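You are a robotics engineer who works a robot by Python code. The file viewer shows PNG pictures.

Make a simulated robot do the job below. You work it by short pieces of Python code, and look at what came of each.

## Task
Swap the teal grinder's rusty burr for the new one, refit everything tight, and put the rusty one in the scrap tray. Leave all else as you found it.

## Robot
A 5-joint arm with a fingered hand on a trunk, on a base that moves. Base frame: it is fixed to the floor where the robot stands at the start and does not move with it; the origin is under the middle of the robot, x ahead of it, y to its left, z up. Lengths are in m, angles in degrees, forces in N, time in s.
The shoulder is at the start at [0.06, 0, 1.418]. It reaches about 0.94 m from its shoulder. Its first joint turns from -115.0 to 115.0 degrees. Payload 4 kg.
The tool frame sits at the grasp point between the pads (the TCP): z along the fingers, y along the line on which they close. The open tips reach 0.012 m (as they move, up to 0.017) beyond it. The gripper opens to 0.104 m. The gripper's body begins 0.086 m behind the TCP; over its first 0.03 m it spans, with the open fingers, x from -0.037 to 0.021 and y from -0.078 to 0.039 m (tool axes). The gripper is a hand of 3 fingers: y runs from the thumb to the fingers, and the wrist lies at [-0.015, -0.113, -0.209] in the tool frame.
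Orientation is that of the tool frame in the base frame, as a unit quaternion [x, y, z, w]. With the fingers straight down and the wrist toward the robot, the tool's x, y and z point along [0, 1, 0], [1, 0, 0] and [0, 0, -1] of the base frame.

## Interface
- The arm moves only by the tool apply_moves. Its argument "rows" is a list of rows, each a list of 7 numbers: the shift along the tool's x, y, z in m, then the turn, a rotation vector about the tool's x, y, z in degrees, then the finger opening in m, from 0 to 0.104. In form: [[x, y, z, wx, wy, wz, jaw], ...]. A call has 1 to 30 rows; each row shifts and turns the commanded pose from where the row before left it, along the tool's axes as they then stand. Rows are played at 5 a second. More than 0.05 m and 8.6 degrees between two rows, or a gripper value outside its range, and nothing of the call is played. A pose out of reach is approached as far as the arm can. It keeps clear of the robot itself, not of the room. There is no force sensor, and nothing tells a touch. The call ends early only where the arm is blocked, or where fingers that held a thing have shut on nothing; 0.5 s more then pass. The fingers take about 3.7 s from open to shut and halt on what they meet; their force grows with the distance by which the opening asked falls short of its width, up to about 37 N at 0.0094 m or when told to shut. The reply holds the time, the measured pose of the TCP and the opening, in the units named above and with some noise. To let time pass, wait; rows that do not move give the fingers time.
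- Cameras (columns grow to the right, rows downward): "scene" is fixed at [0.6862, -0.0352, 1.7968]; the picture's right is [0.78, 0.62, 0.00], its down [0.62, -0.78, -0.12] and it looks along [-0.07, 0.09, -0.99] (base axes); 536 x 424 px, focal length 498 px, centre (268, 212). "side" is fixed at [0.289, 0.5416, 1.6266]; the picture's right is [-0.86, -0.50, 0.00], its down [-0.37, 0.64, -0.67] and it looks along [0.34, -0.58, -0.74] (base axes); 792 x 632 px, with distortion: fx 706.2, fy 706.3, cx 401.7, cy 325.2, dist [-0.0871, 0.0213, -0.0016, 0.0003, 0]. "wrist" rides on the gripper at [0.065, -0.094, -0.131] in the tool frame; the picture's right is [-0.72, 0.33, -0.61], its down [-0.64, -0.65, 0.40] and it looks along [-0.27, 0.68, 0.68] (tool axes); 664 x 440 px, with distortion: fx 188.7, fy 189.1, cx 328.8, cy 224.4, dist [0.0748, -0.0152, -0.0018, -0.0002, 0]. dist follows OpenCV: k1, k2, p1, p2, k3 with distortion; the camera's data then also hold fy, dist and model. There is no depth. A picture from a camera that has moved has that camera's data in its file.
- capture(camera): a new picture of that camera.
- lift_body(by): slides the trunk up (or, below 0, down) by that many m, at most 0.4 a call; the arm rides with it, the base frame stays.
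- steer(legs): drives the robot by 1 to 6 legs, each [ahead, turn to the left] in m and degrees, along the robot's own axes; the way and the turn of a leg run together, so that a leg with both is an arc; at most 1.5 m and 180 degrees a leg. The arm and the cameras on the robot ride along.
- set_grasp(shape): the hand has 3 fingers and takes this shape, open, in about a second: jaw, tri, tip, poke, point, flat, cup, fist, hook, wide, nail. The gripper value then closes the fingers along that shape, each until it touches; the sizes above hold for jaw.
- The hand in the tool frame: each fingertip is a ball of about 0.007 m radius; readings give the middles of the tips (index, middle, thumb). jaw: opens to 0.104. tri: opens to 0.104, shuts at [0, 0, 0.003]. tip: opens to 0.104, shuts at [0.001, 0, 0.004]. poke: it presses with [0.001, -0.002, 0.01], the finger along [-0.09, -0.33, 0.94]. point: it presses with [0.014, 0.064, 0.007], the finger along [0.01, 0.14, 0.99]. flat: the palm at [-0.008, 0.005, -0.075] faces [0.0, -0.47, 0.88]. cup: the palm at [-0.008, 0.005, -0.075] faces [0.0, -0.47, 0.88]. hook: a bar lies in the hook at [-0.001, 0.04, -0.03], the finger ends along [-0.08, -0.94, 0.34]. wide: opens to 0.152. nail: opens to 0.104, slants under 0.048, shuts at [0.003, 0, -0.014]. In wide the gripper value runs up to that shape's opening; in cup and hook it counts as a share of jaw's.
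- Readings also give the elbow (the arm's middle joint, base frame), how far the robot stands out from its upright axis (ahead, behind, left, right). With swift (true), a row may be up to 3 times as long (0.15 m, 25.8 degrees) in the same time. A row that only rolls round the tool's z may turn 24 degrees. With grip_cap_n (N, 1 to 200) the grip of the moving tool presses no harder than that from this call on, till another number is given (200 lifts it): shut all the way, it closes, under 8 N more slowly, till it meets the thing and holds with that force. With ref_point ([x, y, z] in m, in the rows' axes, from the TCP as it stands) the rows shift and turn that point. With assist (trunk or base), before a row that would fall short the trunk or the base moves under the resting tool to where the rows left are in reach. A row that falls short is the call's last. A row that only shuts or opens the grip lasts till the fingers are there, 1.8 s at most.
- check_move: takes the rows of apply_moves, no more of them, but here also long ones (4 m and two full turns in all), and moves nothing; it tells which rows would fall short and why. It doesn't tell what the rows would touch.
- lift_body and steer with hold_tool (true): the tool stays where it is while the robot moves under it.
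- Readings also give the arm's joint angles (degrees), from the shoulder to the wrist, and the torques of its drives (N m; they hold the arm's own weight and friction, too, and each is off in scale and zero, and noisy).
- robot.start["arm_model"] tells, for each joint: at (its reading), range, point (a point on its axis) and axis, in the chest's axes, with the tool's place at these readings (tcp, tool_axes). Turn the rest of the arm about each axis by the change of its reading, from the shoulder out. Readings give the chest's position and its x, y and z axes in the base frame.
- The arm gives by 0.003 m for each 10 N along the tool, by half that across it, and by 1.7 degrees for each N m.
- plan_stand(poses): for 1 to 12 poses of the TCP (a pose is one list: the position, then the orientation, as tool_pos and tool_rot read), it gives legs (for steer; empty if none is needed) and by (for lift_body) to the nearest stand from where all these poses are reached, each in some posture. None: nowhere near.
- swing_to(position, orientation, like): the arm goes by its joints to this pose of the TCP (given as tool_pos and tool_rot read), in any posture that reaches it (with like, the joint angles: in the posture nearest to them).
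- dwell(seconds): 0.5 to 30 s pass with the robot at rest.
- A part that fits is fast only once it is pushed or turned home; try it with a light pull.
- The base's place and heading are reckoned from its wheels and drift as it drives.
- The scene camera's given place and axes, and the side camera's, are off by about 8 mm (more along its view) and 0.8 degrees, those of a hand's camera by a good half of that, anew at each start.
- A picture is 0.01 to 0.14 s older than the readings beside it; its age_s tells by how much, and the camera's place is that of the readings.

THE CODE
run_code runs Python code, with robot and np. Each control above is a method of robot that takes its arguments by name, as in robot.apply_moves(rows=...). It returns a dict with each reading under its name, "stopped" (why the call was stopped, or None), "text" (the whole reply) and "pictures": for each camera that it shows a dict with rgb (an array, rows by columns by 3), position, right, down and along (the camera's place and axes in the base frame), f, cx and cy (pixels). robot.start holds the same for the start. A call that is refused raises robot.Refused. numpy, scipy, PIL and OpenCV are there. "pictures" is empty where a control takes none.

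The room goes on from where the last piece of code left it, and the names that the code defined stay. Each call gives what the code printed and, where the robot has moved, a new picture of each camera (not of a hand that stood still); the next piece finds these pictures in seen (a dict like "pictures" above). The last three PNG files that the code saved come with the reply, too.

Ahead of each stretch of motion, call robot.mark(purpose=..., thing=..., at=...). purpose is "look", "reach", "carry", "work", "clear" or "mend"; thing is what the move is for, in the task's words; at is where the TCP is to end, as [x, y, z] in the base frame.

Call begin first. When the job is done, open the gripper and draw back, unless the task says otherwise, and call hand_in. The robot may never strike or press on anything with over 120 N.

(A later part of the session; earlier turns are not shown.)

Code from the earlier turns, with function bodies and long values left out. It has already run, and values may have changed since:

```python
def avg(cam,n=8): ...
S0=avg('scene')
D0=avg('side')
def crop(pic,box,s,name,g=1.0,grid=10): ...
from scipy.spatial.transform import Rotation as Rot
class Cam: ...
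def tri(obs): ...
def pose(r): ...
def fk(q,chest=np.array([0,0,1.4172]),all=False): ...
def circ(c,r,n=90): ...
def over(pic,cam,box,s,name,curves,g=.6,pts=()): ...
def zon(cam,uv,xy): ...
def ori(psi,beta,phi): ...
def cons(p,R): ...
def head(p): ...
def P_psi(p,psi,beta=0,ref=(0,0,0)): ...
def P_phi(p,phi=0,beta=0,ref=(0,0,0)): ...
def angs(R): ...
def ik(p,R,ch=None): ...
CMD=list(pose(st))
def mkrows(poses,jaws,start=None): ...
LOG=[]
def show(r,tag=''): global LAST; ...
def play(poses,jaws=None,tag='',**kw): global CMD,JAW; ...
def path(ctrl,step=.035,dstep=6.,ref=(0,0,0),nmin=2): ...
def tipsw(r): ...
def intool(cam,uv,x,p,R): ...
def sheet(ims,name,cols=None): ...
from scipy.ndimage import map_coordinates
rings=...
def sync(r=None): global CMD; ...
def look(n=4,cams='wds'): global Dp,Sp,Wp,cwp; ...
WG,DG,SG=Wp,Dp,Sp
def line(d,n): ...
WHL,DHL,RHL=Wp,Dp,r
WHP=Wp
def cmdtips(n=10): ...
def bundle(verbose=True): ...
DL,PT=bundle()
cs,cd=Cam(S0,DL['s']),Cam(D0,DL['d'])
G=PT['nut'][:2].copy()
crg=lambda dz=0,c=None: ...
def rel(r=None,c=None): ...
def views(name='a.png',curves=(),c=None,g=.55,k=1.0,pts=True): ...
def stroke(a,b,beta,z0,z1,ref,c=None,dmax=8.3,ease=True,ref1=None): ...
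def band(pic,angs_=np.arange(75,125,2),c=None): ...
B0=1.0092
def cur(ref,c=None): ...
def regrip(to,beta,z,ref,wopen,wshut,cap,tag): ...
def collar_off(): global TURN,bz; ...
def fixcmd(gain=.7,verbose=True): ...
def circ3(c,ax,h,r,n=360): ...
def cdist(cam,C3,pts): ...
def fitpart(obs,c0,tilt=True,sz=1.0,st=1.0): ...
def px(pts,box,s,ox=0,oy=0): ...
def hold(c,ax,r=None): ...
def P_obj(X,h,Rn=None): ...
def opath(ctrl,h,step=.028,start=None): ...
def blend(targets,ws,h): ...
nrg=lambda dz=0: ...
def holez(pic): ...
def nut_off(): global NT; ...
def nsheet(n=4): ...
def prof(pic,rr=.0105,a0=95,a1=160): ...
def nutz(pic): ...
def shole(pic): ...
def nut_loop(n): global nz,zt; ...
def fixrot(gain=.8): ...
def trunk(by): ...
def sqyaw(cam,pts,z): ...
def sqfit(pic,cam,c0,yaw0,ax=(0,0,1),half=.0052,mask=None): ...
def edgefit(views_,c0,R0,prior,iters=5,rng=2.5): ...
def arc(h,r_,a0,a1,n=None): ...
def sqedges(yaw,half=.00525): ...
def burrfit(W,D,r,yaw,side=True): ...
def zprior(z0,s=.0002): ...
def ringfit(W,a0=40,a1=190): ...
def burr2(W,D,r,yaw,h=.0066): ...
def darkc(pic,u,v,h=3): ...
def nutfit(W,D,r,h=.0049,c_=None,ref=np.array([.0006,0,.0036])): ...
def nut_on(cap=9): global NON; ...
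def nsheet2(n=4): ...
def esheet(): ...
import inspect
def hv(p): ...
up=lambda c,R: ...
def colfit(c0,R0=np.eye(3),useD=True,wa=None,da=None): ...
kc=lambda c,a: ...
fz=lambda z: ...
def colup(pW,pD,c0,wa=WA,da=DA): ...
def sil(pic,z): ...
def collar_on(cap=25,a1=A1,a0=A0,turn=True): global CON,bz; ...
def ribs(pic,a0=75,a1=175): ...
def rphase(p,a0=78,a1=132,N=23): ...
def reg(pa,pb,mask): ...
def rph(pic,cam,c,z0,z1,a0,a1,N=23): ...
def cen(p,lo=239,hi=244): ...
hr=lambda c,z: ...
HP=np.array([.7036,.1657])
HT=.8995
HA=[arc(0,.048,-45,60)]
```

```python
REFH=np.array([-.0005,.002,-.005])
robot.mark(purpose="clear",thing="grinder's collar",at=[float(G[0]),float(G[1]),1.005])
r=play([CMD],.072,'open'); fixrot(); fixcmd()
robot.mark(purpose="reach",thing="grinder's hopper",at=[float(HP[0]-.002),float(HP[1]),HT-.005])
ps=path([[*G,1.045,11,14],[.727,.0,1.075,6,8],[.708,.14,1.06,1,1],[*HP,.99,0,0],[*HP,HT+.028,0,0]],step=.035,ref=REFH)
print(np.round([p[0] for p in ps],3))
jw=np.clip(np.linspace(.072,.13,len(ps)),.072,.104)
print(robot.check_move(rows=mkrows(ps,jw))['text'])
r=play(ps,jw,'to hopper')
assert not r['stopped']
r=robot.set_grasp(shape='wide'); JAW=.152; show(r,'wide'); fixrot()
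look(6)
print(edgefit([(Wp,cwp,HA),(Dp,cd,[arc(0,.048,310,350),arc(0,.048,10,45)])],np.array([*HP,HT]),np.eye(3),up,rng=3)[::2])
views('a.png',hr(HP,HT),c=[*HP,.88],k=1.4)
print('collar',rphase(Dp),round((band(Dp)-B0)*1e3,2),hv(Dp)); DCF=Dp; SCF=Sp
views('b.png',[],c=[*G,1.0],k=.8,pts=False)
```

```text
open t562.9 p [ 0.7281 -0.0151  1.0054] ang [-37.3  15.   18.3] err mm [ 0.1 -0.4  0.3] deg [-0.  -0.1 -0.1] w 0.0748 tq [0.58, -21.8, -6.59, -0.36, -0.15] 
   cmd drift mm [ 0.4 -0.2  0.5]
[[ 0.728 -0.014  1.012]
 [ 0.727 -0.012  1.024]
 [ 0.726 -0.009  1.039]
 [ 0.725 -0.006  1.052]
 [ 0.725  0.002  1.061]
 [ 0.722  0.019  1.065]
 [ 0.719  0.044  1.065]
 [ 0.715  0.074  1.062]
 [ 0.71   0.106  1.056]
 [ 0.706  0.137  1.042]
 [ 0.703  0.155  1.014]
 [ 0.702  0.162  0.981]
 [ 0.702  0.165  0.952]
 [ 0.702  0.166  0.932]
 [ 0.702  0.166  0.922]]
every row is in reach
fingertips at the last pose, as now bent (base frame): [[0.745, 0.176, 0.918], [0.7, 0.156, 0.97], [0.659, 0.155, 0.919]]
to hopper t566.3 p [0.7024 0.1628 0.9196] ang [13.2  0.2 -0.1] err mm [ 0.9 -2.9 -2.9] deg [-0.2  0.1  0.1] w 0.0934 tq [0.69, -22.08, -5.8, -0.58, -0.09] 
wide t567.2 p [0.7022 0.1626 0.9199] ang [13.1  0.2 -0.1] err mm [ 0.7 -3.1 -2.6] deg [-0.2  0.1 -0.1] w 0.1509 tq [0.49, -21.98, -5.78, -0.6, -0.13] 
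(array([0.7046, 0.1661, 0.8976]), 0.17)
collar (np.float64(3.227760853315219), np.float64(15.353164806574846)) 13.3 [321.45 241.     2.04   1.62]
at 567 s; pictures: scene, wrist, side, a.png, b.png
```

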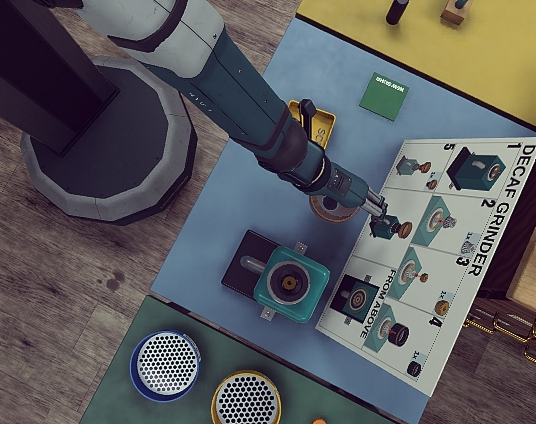

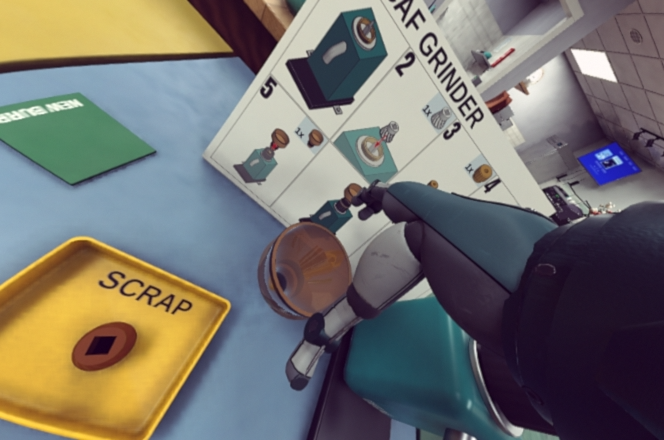

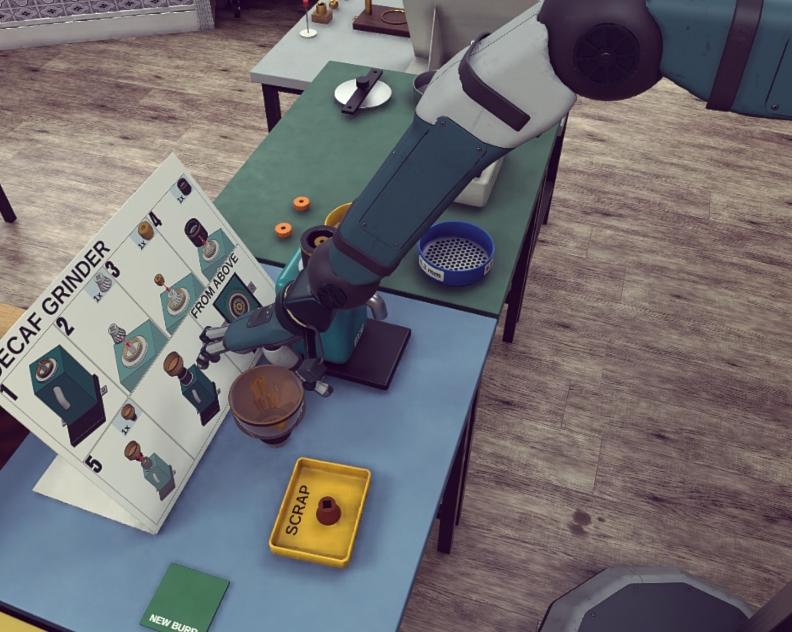

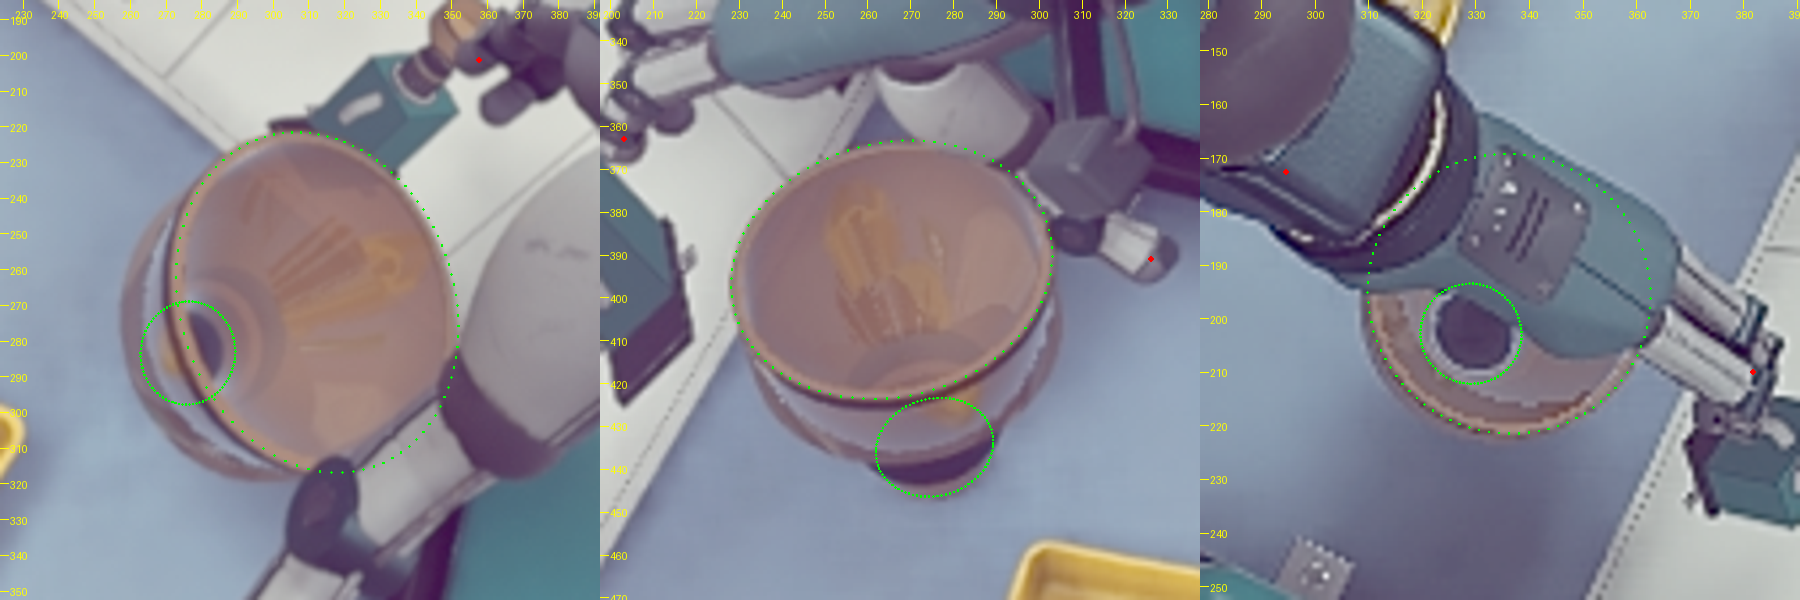

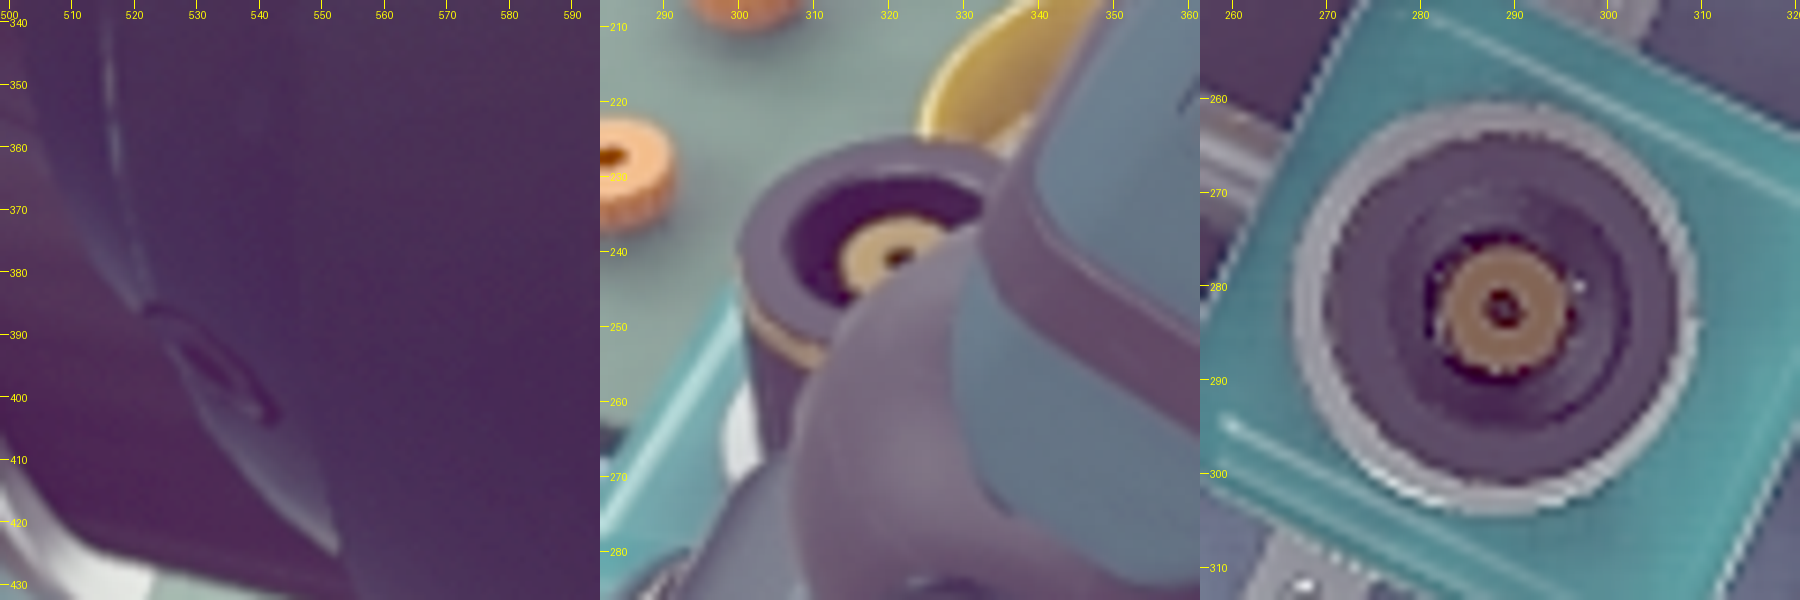

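```python
d=fixcmd(0); e=(pose(LOG[-1][1])[0]+pose(LOG[-2][1])[0])/2-CMD[0]; print(d,e)
CMD[0]=CMD[0]+.5*d+.4*e
HP=np.array([.7040,.1659]); HT=.8987
ps=path([[*HP,HT+.012,0,0],[*HP,HT-.0005,0,0]],step=.010,ref=REFH)
r=play(ps,np.linspace(.140,.112,len(ps)),'down'); rel(r,HP); print(r['fingertips'])
look(6)
c,_,e=edgefit([(Wp,cwp,HA),(Dp,cd,[arc(0,.048,310,350),arc(0,.048,10,45)])],np.array([*HP,HT]),np.eye(3),up,rng=3)
p,R=pose(r); print(c,e,'in tool',R.T@(c-p))
views('a.png',hr(HP,HT),c=[*HP,.88],k=1.4)
```

```text
cmd drift mm [ 0.2 -0.5 -0.4]
[ 0.0002 -0.0005 -0.0004] [ 0.0008 -0.003  -0.0027]
down t568.7 p [0.7013 0.1669 0.8948] ang [13.1 -0.3  0.2] err mm [-0.6  1.   1.6] deg [ 0.3 -0.2 -0.1] w 0.1146 tq [0.46, -22.14, -5.65, -0.64, -0.11] 
   index [0.0567 0.0207 0.8936] thumb [-0.0665 -0.0134  0.8964] mid [-0.0049  0.0036  0.895 ] rad [0.0603 0.0678]
[[0.0057, 0.0623, 0.0015], [-0.0114, 0.0632, 0.0021], [0.0004, -0.0654, -0.0019]]
[0.7039 0.1663 0.8991] 0.24 in tool [-0.0012  0.0024 -0.0043]
at 569 s; pictures: scene, wrist, side, a.png
```

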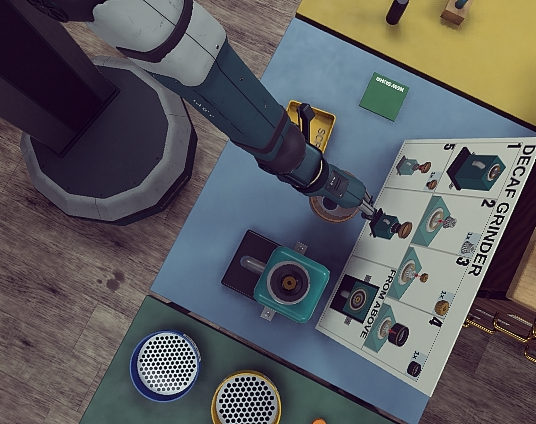

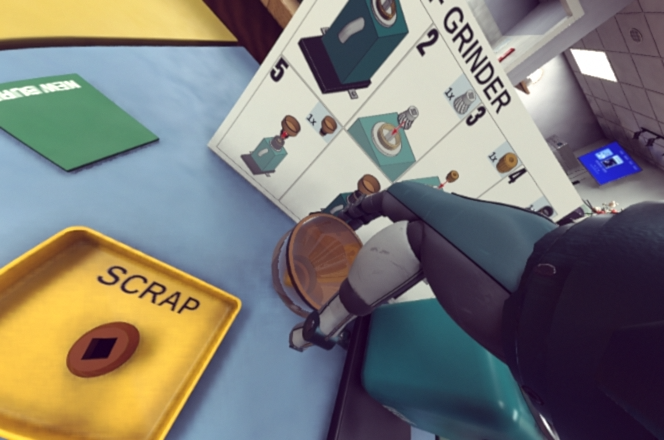

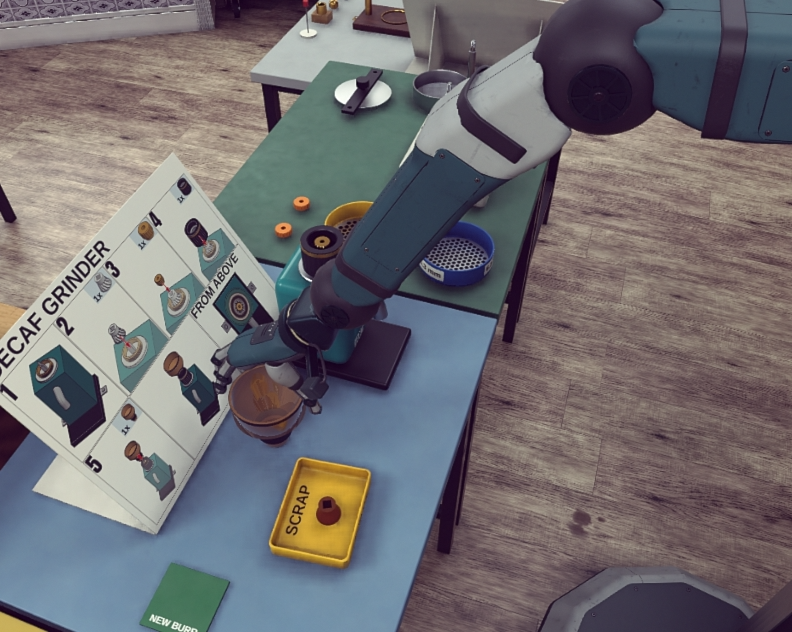

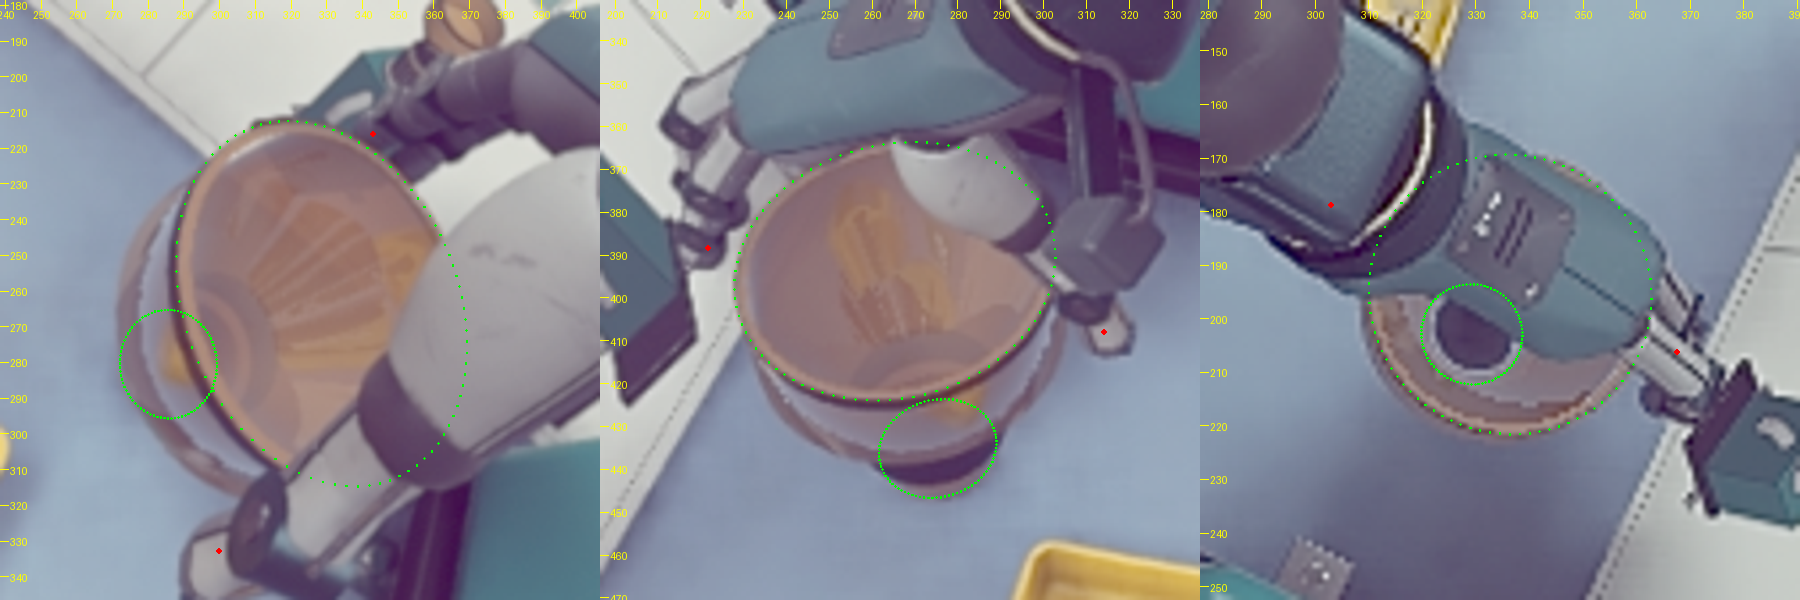

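```python
WH0,DH0=Wp,Dp
r=play([CMD],.080,'grip',grip_cap_n=25); print(r['fingertips'])
look(6); WH1,DH1=Wp,Dp
HD=[arc(0,.048,310,350),arc(0,.048,10,45)]
c,_,e=edgefit([(Wp,cwp,HA),(Dp,cd,HD)],np.array([*HP,HT]),np.eye(3),up,rng=3)
p,R=pose(r); print(c,e,'in tool',R.T@(c-p))
views('a.png',hr(HP,HT),c=[*HP,.88],k=1.4)
sheet([crop(p,(255,195,385,345),4.5,None,.6) for p in (WG,WH0,WH1)],'k.png',3)
```

```text
grip t570.2 p [0.7002 0.1669 0.8954] ang [12.9 -0.   0.2] err mm [-1.7  1.   2.2] deg [ 0.2  0.  -0.3] w 0.0889 tq [0.56, -20.89, -6.13, -0.57, -0.13] 
[[0.0059, 0.0488, 0.0047], [-0.0111, 0.0496, 0.004], [-0.0004, -0.055, 0.0034]]
[0.6984 0.1659 0.9025] 0.26 in tool [-0.0006 -0.002  -0.0071]
at 570 s; pictures: scene, wrist, side, a.png, k.png
```

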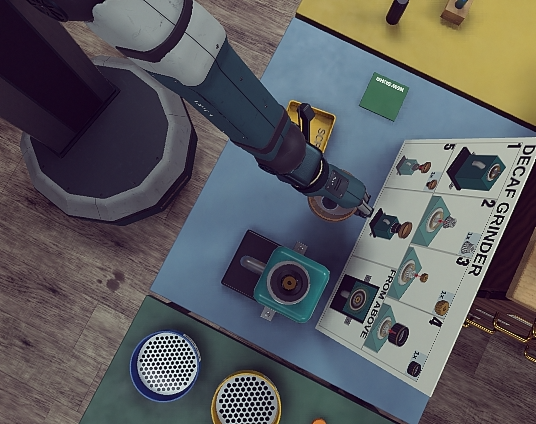

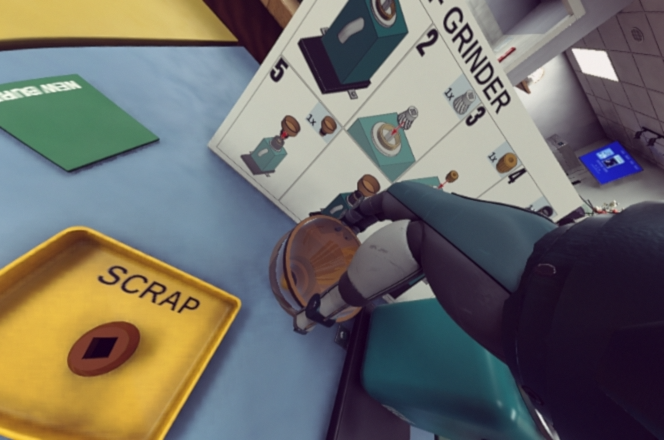

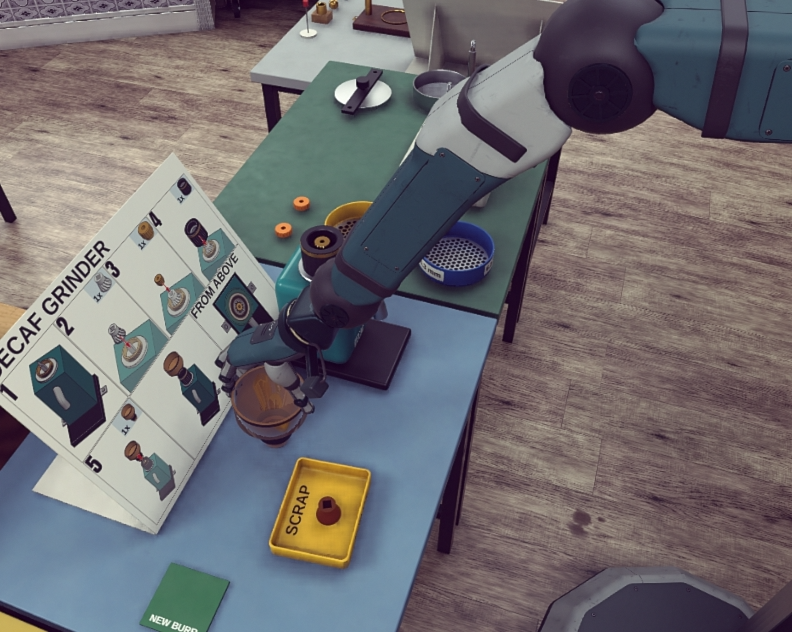

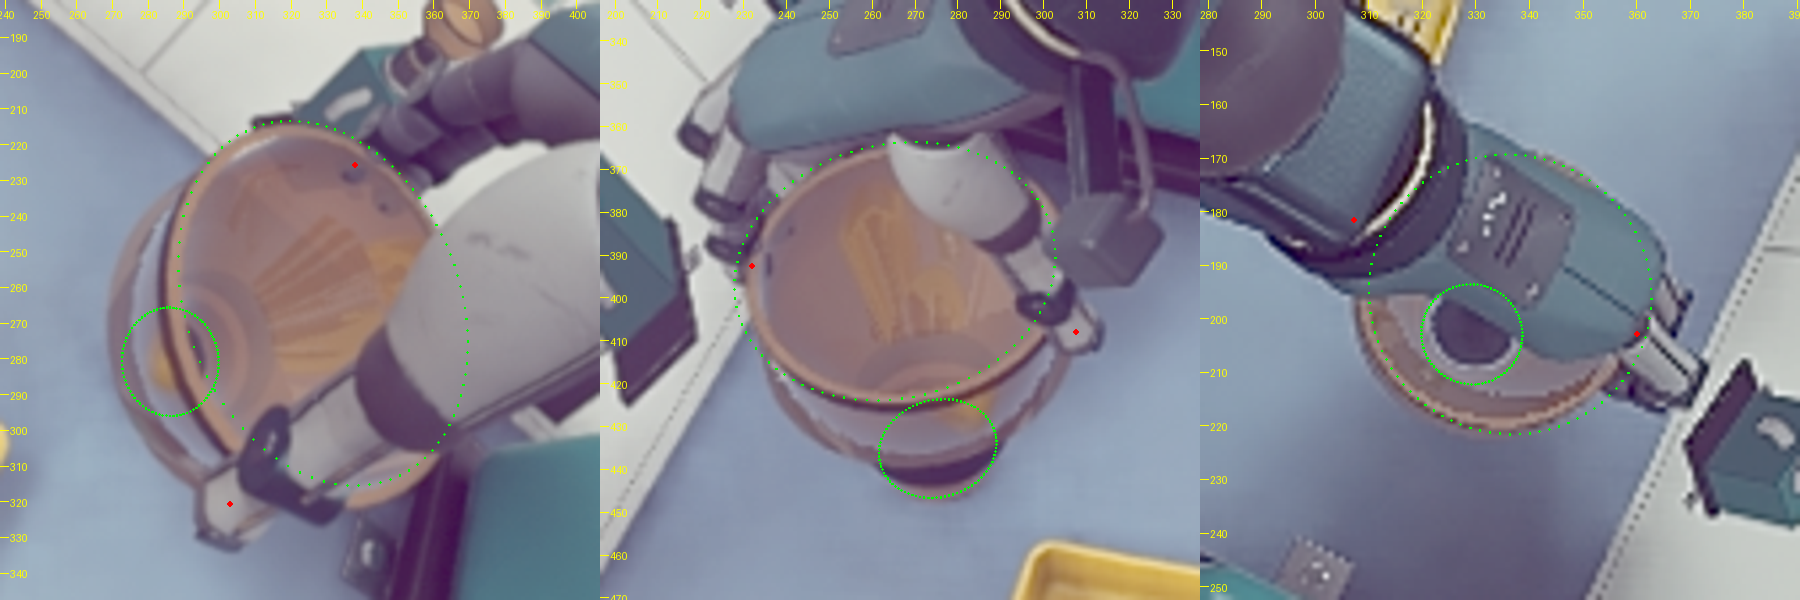

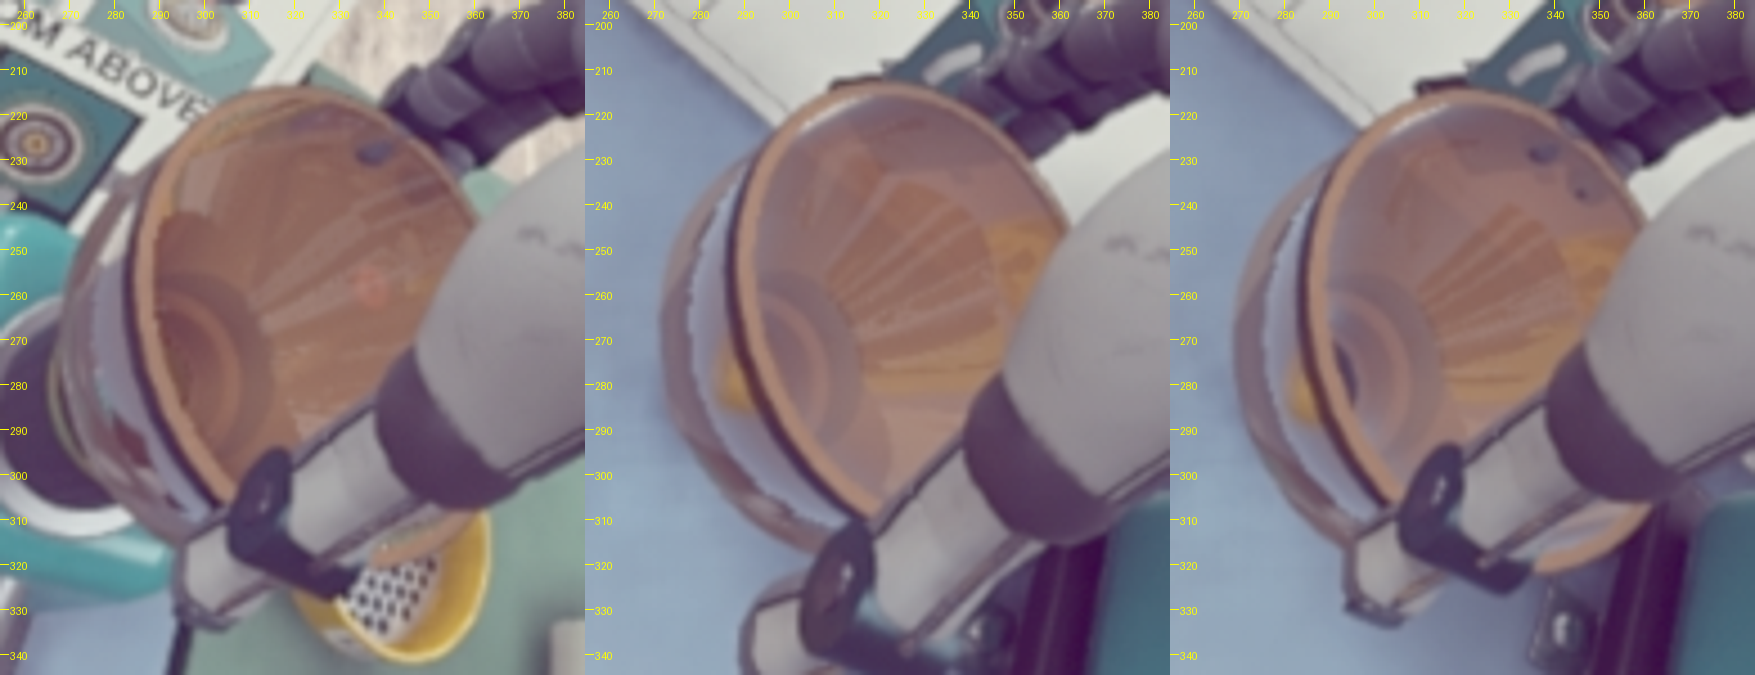

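```python
bot=np.array([.7038,.1661,.8015])
pr=lambda c,R:np.r_[(c-.0983*R[:,2]-bot)/.0004,Rot.from_matrix(R).as_rotvec()[2]/.001]
c,Rh,e=edgefit([(Wp,cwp,HA),(Dp,cd,HD)],np.array([.6997,.1657,.8997]),Rot.from_rotvec([0,-.043,0]).as_matrix(),pr,rng=2); print(c,np.degrees(Rh[:2,2]),e)
HH=hold(bot,Rh[:,2]); print(HH)
CMD[0]=CMD[0]+np.array([-.0006,.001,.0014])
robot.mark(purpose="carry",thing="grinder's hopper",at=[float(G[0]),float(G[1]),1.092])
s0=CMD[0]+CMD[1]@HH['c']; print(s0)
ps=opath([[*s0[:2],.90],[.706,.155,1.05],[.724,.015,1.058],[*G,1.052],[*G,1.022]],HH,step=.033)
X=[p[0]+p[1]@HH['c'] for p in ps]
ps[:3]=blend(X[:3],[.2,.6,1],HH)
print(np.round([np.r_[p[0]+p[1]@HH['c'],angs(p[1])] for p in ps],3))
t=robot.check_move(rows=mkrows(ps,[JAW]*len(ps)))['text']; print(t); assert t.startswith('every')
r=play(ps,tag='carry hopper'); print(r['fingertips'])
look(8); WH2,DH2=Wp,Dp
p,R=pose(r); b=p+R@HH['c']; ax=R@HH['a']; print(b,ax)
hc=lambda b,a:[circ3(b,a,0,.019,60),circ3(b,a,.0983,.048,120)]
views('a.png',hc(b,ax)+[circ([*G,1.0138],.020)],c=[*G,1.06],k=1.5,pts=False)
sheet([crop(p,(255,195,385,345),4.5,None,.6) for p in (WHL,WH1,WH2)]+[crop(p,(285,185,355,266),8.3,None,.6) for p in (DHL,DH2,D0)],'k.png',3)
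```

```text
[0.6985 0.1661 0.9001] [-3.0854 -0.0812] 0.23
{'c': array([-0.0018,  0.0033,  0.0939]), 'a': array([ 0.0135, -0.0525, -0.9985])}
[0.705  0.1659 0.8007]
[[ 0.705  0.166  0.811 13.04   0.602  0.154]
 [ 0.705  0.166  0.832 12.527  1.805  0.463]
 [ 0.705  0.165  0.863 11.946  3.009  0.772]
 [ 0.705  0.165  0.894 11.879  3.009  0.772]
 [ 0.705  0.163  0.925 11.778  3.009  0.772]
 [ 0.705  0.162  0.956 11.636  3.009  0.772]
 [ 0.706  0.159  0.987 11.408  3.009  0.772]
 [ 0.707  0.15   1.017 10.606  3.009  0.772]
 [ 0.709  0.13   1.04   8.86   3.009  0.772]
 [ 0.713  0.101  1.052  6.383  3.009  0.772]
 [ 0.717  0.071  1.055  3.696  3.009  0.772]
 [ 0.721  0.04   1.056  1.006  3.009  0.772]
 [ 0.725  0.009  1.056 -1.666  3.009  0.772]
 [ 0.727 -0.01   1.045 -3.255  3.009  0.772]
 [ 0.728 -0.013  1.03  -3.521  3.009  0.772]
 [ 0.728 -0.013  1.022 -3.544  3.009  0.772]]
every row is in reach
fingertips at the last pose, as now bent (base frame): [[0.777, -0.009, 1.109], [0.777, -0.026, 1.109], [0.674, -0.009, 1.115]]
carry hopper t573.9 p [ 0.7293 -0.0136  1.1174] ang [-3.6  3.   0.8] err mm [ 0.  -1.   1.4] deg [ 0.   0.  -0.1] w 0.0881 tq [0.67, -21.47, -7.21, -0.7, -0.15] 
[[0.0059, 0.0488, 0.0047], [-0.0111, 0.0496, 0.004], [-0.0017, -0.0536, 0.0033]]
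[ 0.7276 -0.014   1.0234] [ 0.0003 -0.0004  1.    ]
at 574 s; pictures: scene, wrist, side, a.png, k.png
```

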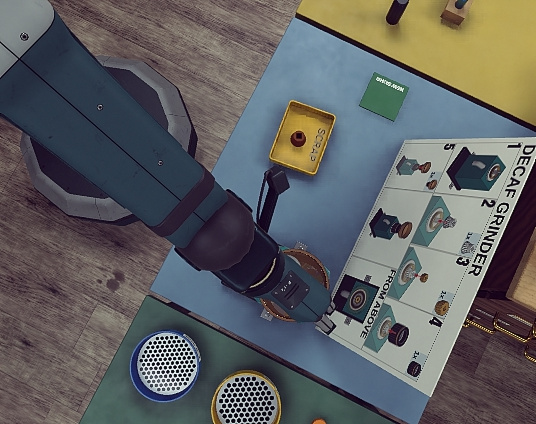

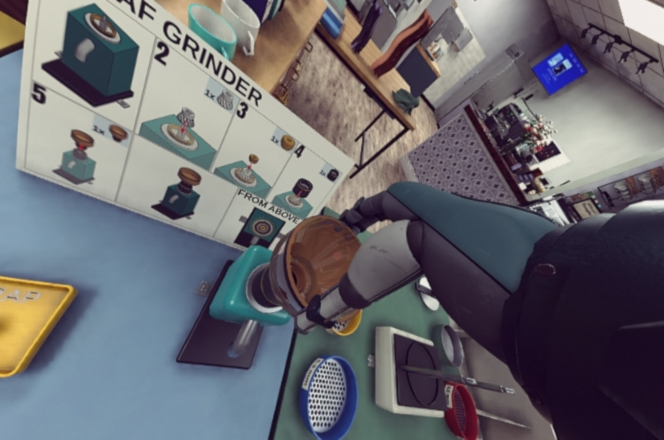

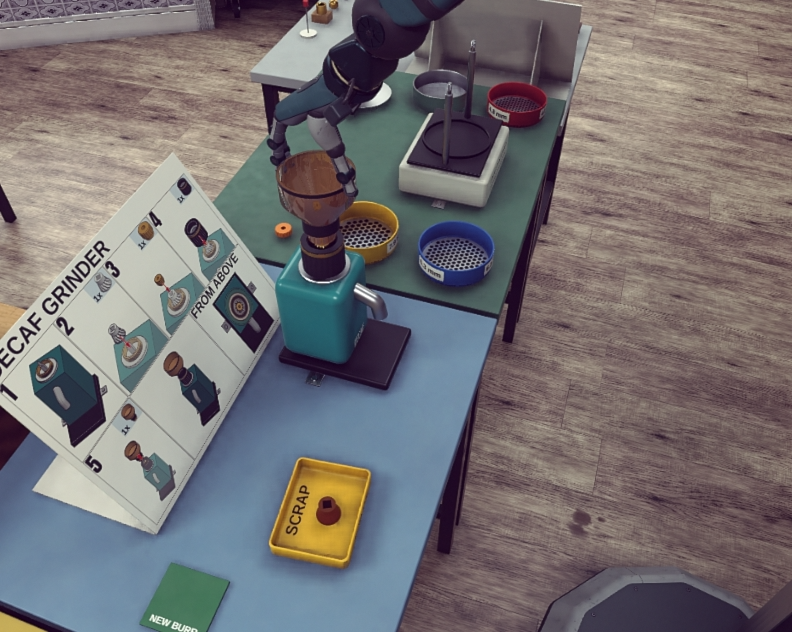

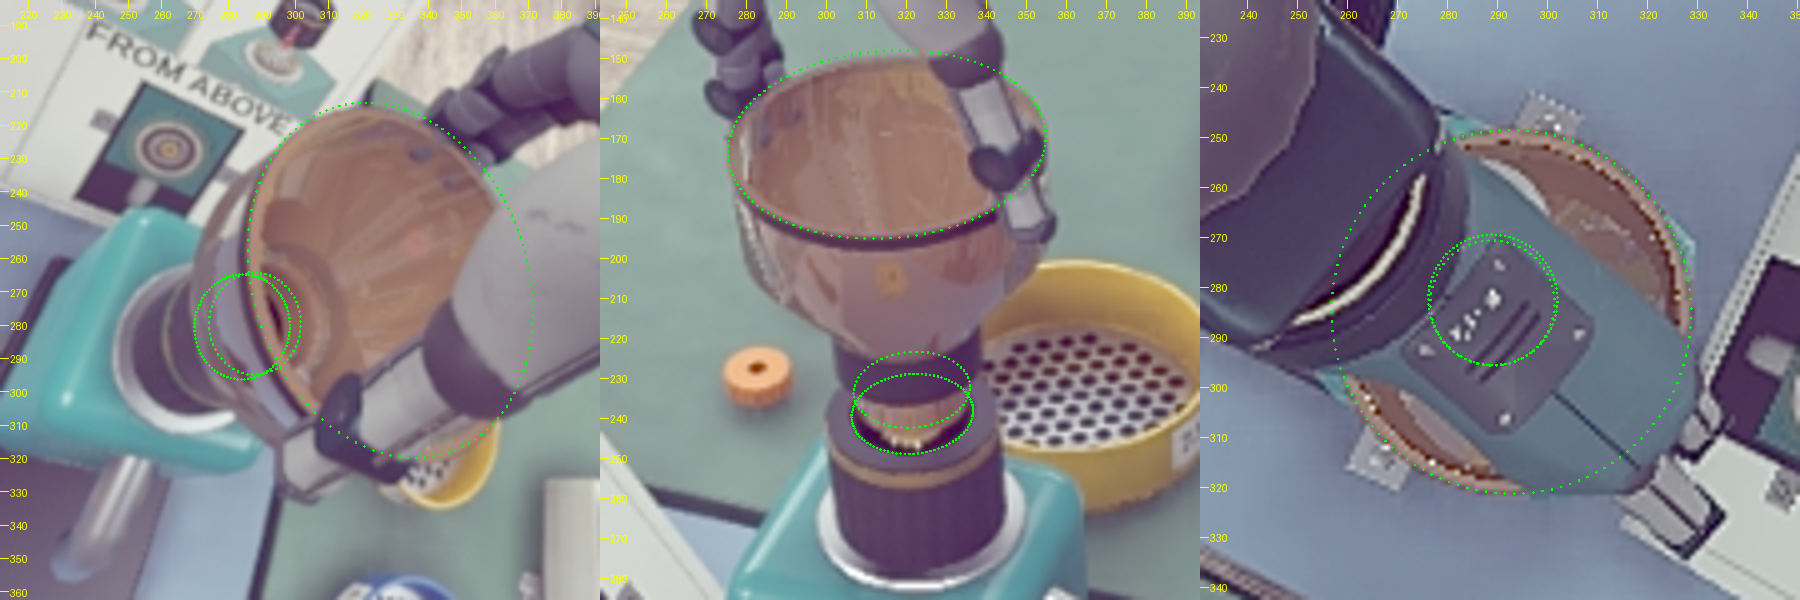

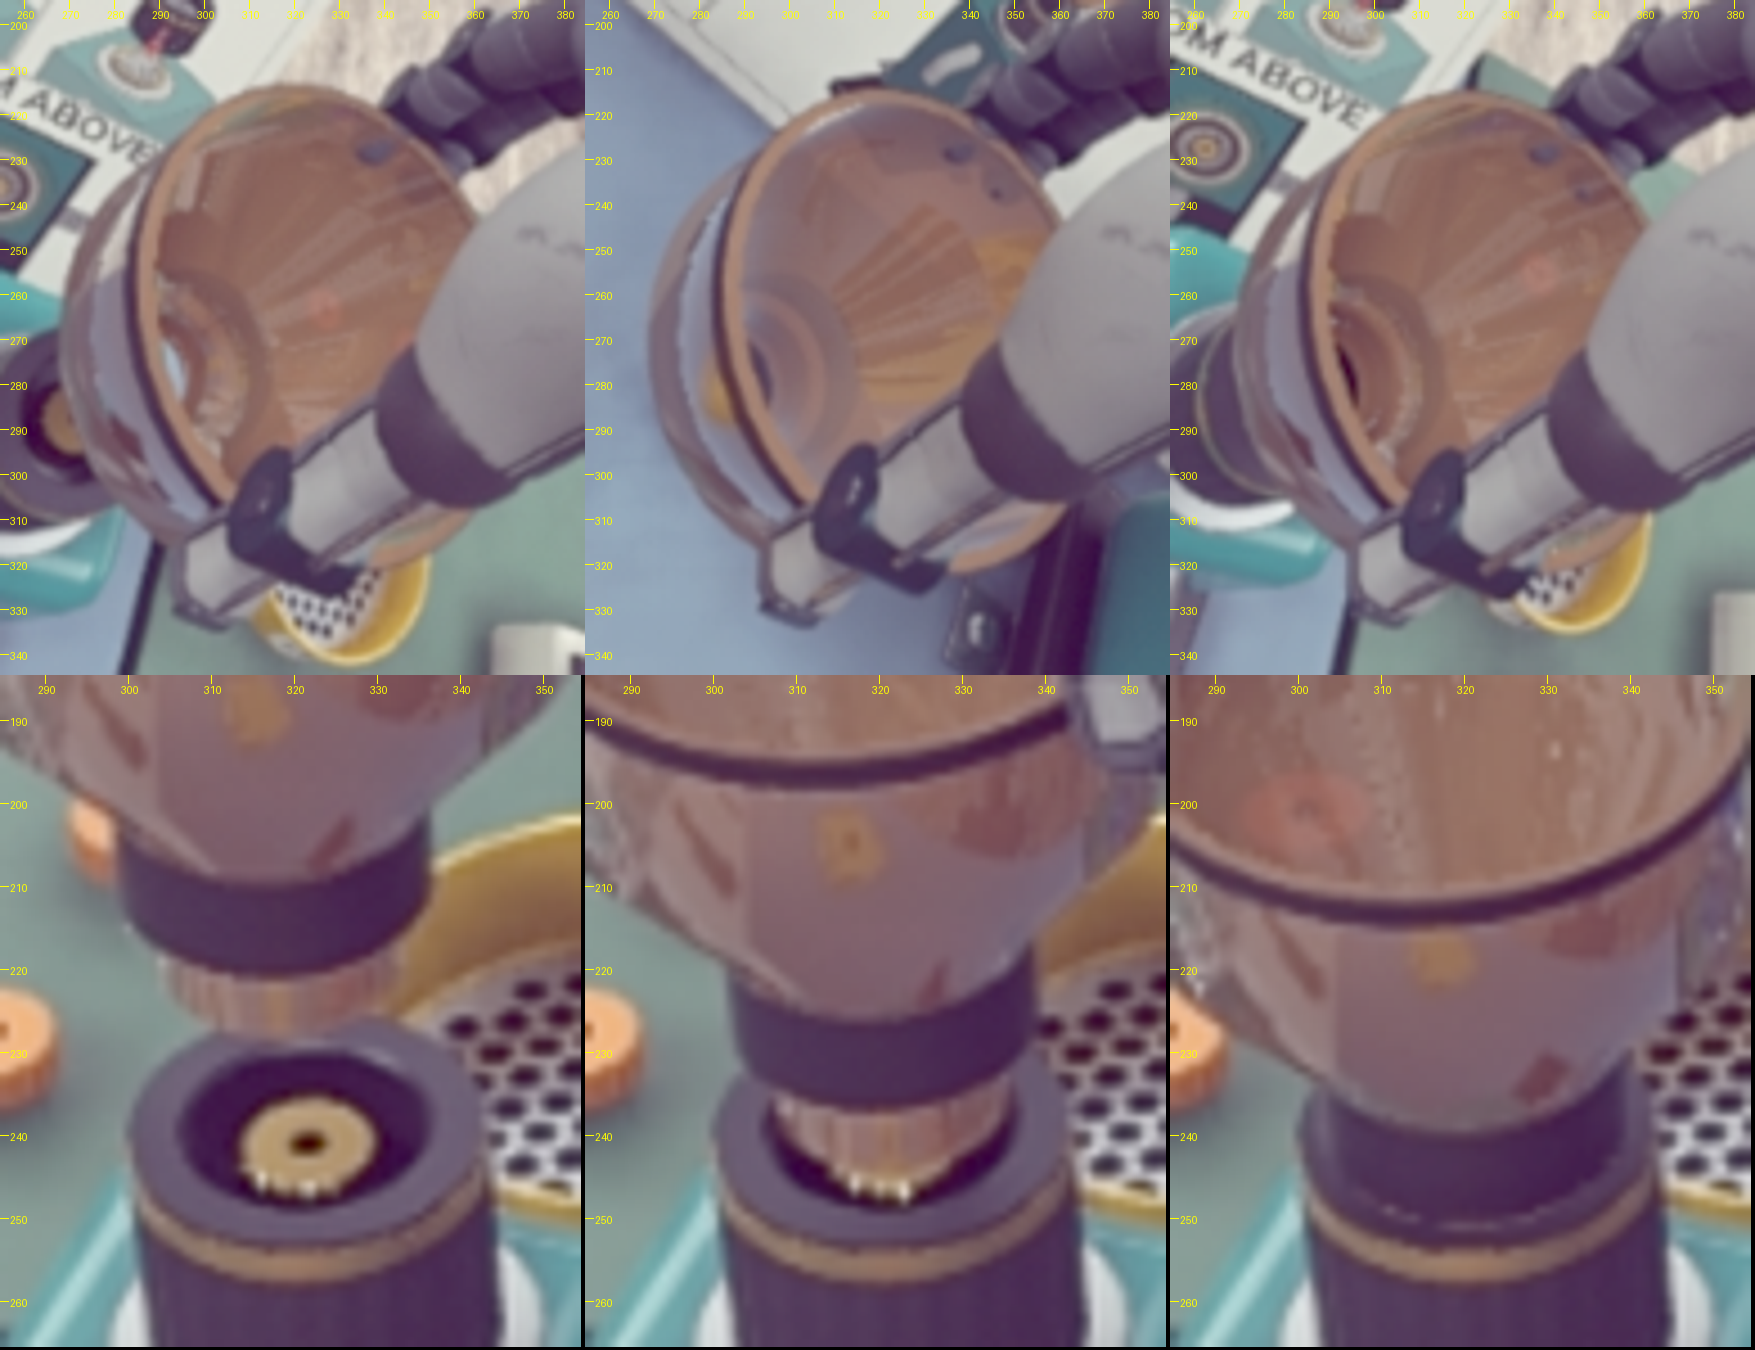

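```python
ny=lambda c,R:np.r_[Rot.from_matrix(R).as_rotvec()[2]/.001]
NK=lambda h=-.0832,rn=.0238:[arc(h,rn,70,190,24),arc(-.0983,.0188,75,110,6),arc(-.0983,.0188,150,185,6)]
SA=[arc(0,.048,35,125),arc(0,.048,250,300)]
c1,R1,e=edgefit([(WHL,Cam(WHL,DL['w']),HA+[arc(0,.048,205,235)]),(DHL,cd,HD+NK())],np.array([.7273,-.0138,1.147]),np.eye(3),ny,rng=2); print('ref',c1,np.degrees(R1[:2,2]),e,c1-.0983*R1[:,2])
c2,R2,e=edgefit([(Wp,cwp,HA+[arc(0,.048,205,235)]),(Dp,cd,HD+NK())],np.array([.7276,-.0135,1.1205]),np.eye(3),ny,rng=2); print('now',c2,np.degrees(R2[:2,2]),e,c2-.0983*R2[:,2])
c3,R3,e=edgefit([(Wp,cwp,HA+[arc(0,.048,205,235)]),(Dp,cd,HD+NK()),(Sp,cs,SA)],np.array([.7276,-.0135,1.1205]),np.eye(3),ny,rng=2); print('now+s',c3,np.degrees(R3[:2,2]),e,c3-.0983*R3[:,2])
print('scene orig',edgefit([(S0,cs,SA)],np.array([*G,1.097]),np.eye(3),fz(1.097),rng=2)[::2],'now',edgefit([(Sp,cs,SA)],np.array([*G,1.1205]),np.eye(3),fz(1.1205),rng=2)[::2])
print('collar',rphase(Dp),round((band(Dp)-B0)*1e3,2))
b=c3-.0983*R3[:,2]
views('a.png',hc(b,R3[:,2])+[circ3(c3,R3[:,2],-.0832,.0238,60)],c=[*G,1.06],k=1.3,pts=False)
```

```text
ref [ 0.727  -0.0151  1.1482] [ 0.3426 -3.2391] 0.24 [ 0.7264 -0.0095  1.05  ]
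now [ 0.7278 -0.0158  1.1213] [ 2.4054 -3.3468] 0.32 [ 0.7237 -0.01    1.0233]
now+s [ 0.726  -0.0147  1.1216] [ 0.7117 -2.86  ] 0.53 [ 0.7247 -0.0098  1.0234]
scene orig (array([ 0.7241, -0.0142,  1.097 ]), 0.35) now (array([ 0.7234, -0.0148,  1.1205]), 0.49)
collar (np.float64(2.3531683413501367), np.float64(22.174405894047297)) -0.0
at 574 s; pictures: a.png
```

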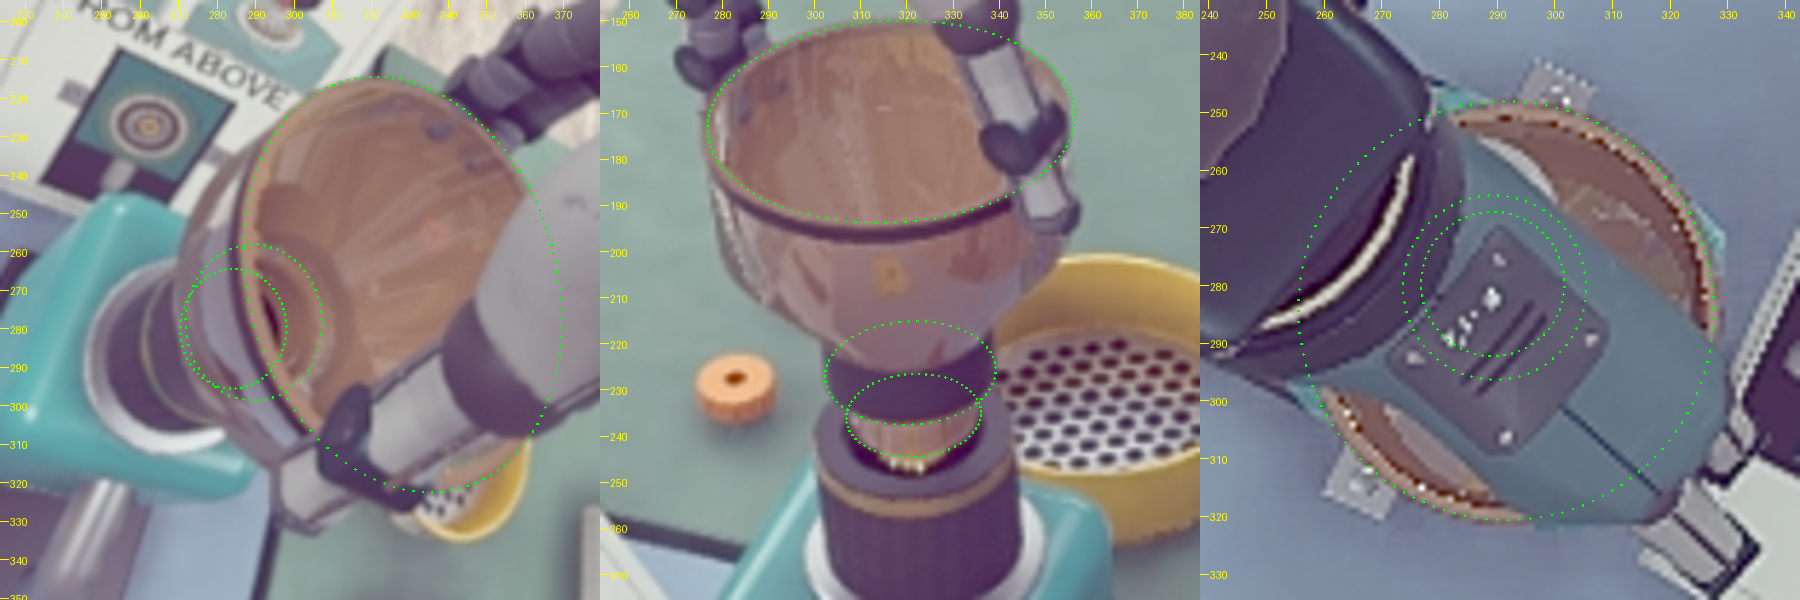

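```python
def rimz(pic,an=np.arange(85,150,2)):
    zs=np.arange(1.085,1.13,.0002); a=np.radians(an)
    X=np.stack(np.broadcast_arrays(G[0]+.048*np.cos(a)[None],G[1]+.048*np.sin(a)[None],zs[:,None]),-1); uv=cd.proj(X)
    v=-map_coordinates(pic['rgb'].astype(float)[...,0],[uv[...,1],uv[...,0]],order=1).mean(1)
    w=np.clip(v-(np.median(v)+v.max())/2,0,None); return (w*zs).sum()/w.sum()
RZ0=rimz(D0); print(RZ0,rimz(DG)-RZ0,rimz(Dp)-RZ0)
p0,R0=CMD
ps=[(p0+np.array([.0010*w,.0006*w,-d]),R0) for w,d in ((.7,.002),(1,.005),(1,.008),(1,.0105),(1,.0125))]
r=play(ps,tag='hopper in'); print(r['fingertips'])
look(6); h1=rimz(Dp)-RZ0; print('above seat mm',round(h1*1e3,2))
sheet([crop(p,(255,195,385,345),4.5,None,.6) for p in (WG,WH2,Wp)]+[crop(p,(270,150,370,266),5.8,None,.6) for p in (DG,DH2,Dp)],'k.png',3)
```

```text
1.095342380525829 -0.0008572224257348271 0.02494677342939
hopper in t575.2 p [ 0.7305 -0.0122  1.1038] ang [-3.6  3.   0.8] err mm [ 0.2 -0.2  0.3] deg [ 0.   0.  -0.1] w 0.0881 tq [0.39, -21.65, -7.09, -0.57, -0.09] 
[[0.0059, 0.0488, 0.0047], [-0.0111, 0.0496, 0.004], [-0.0017, -0.0536, 0.0033]]
above seat mm 11.95
at 575 s; pictures: scene, wrist, side, k.png
```

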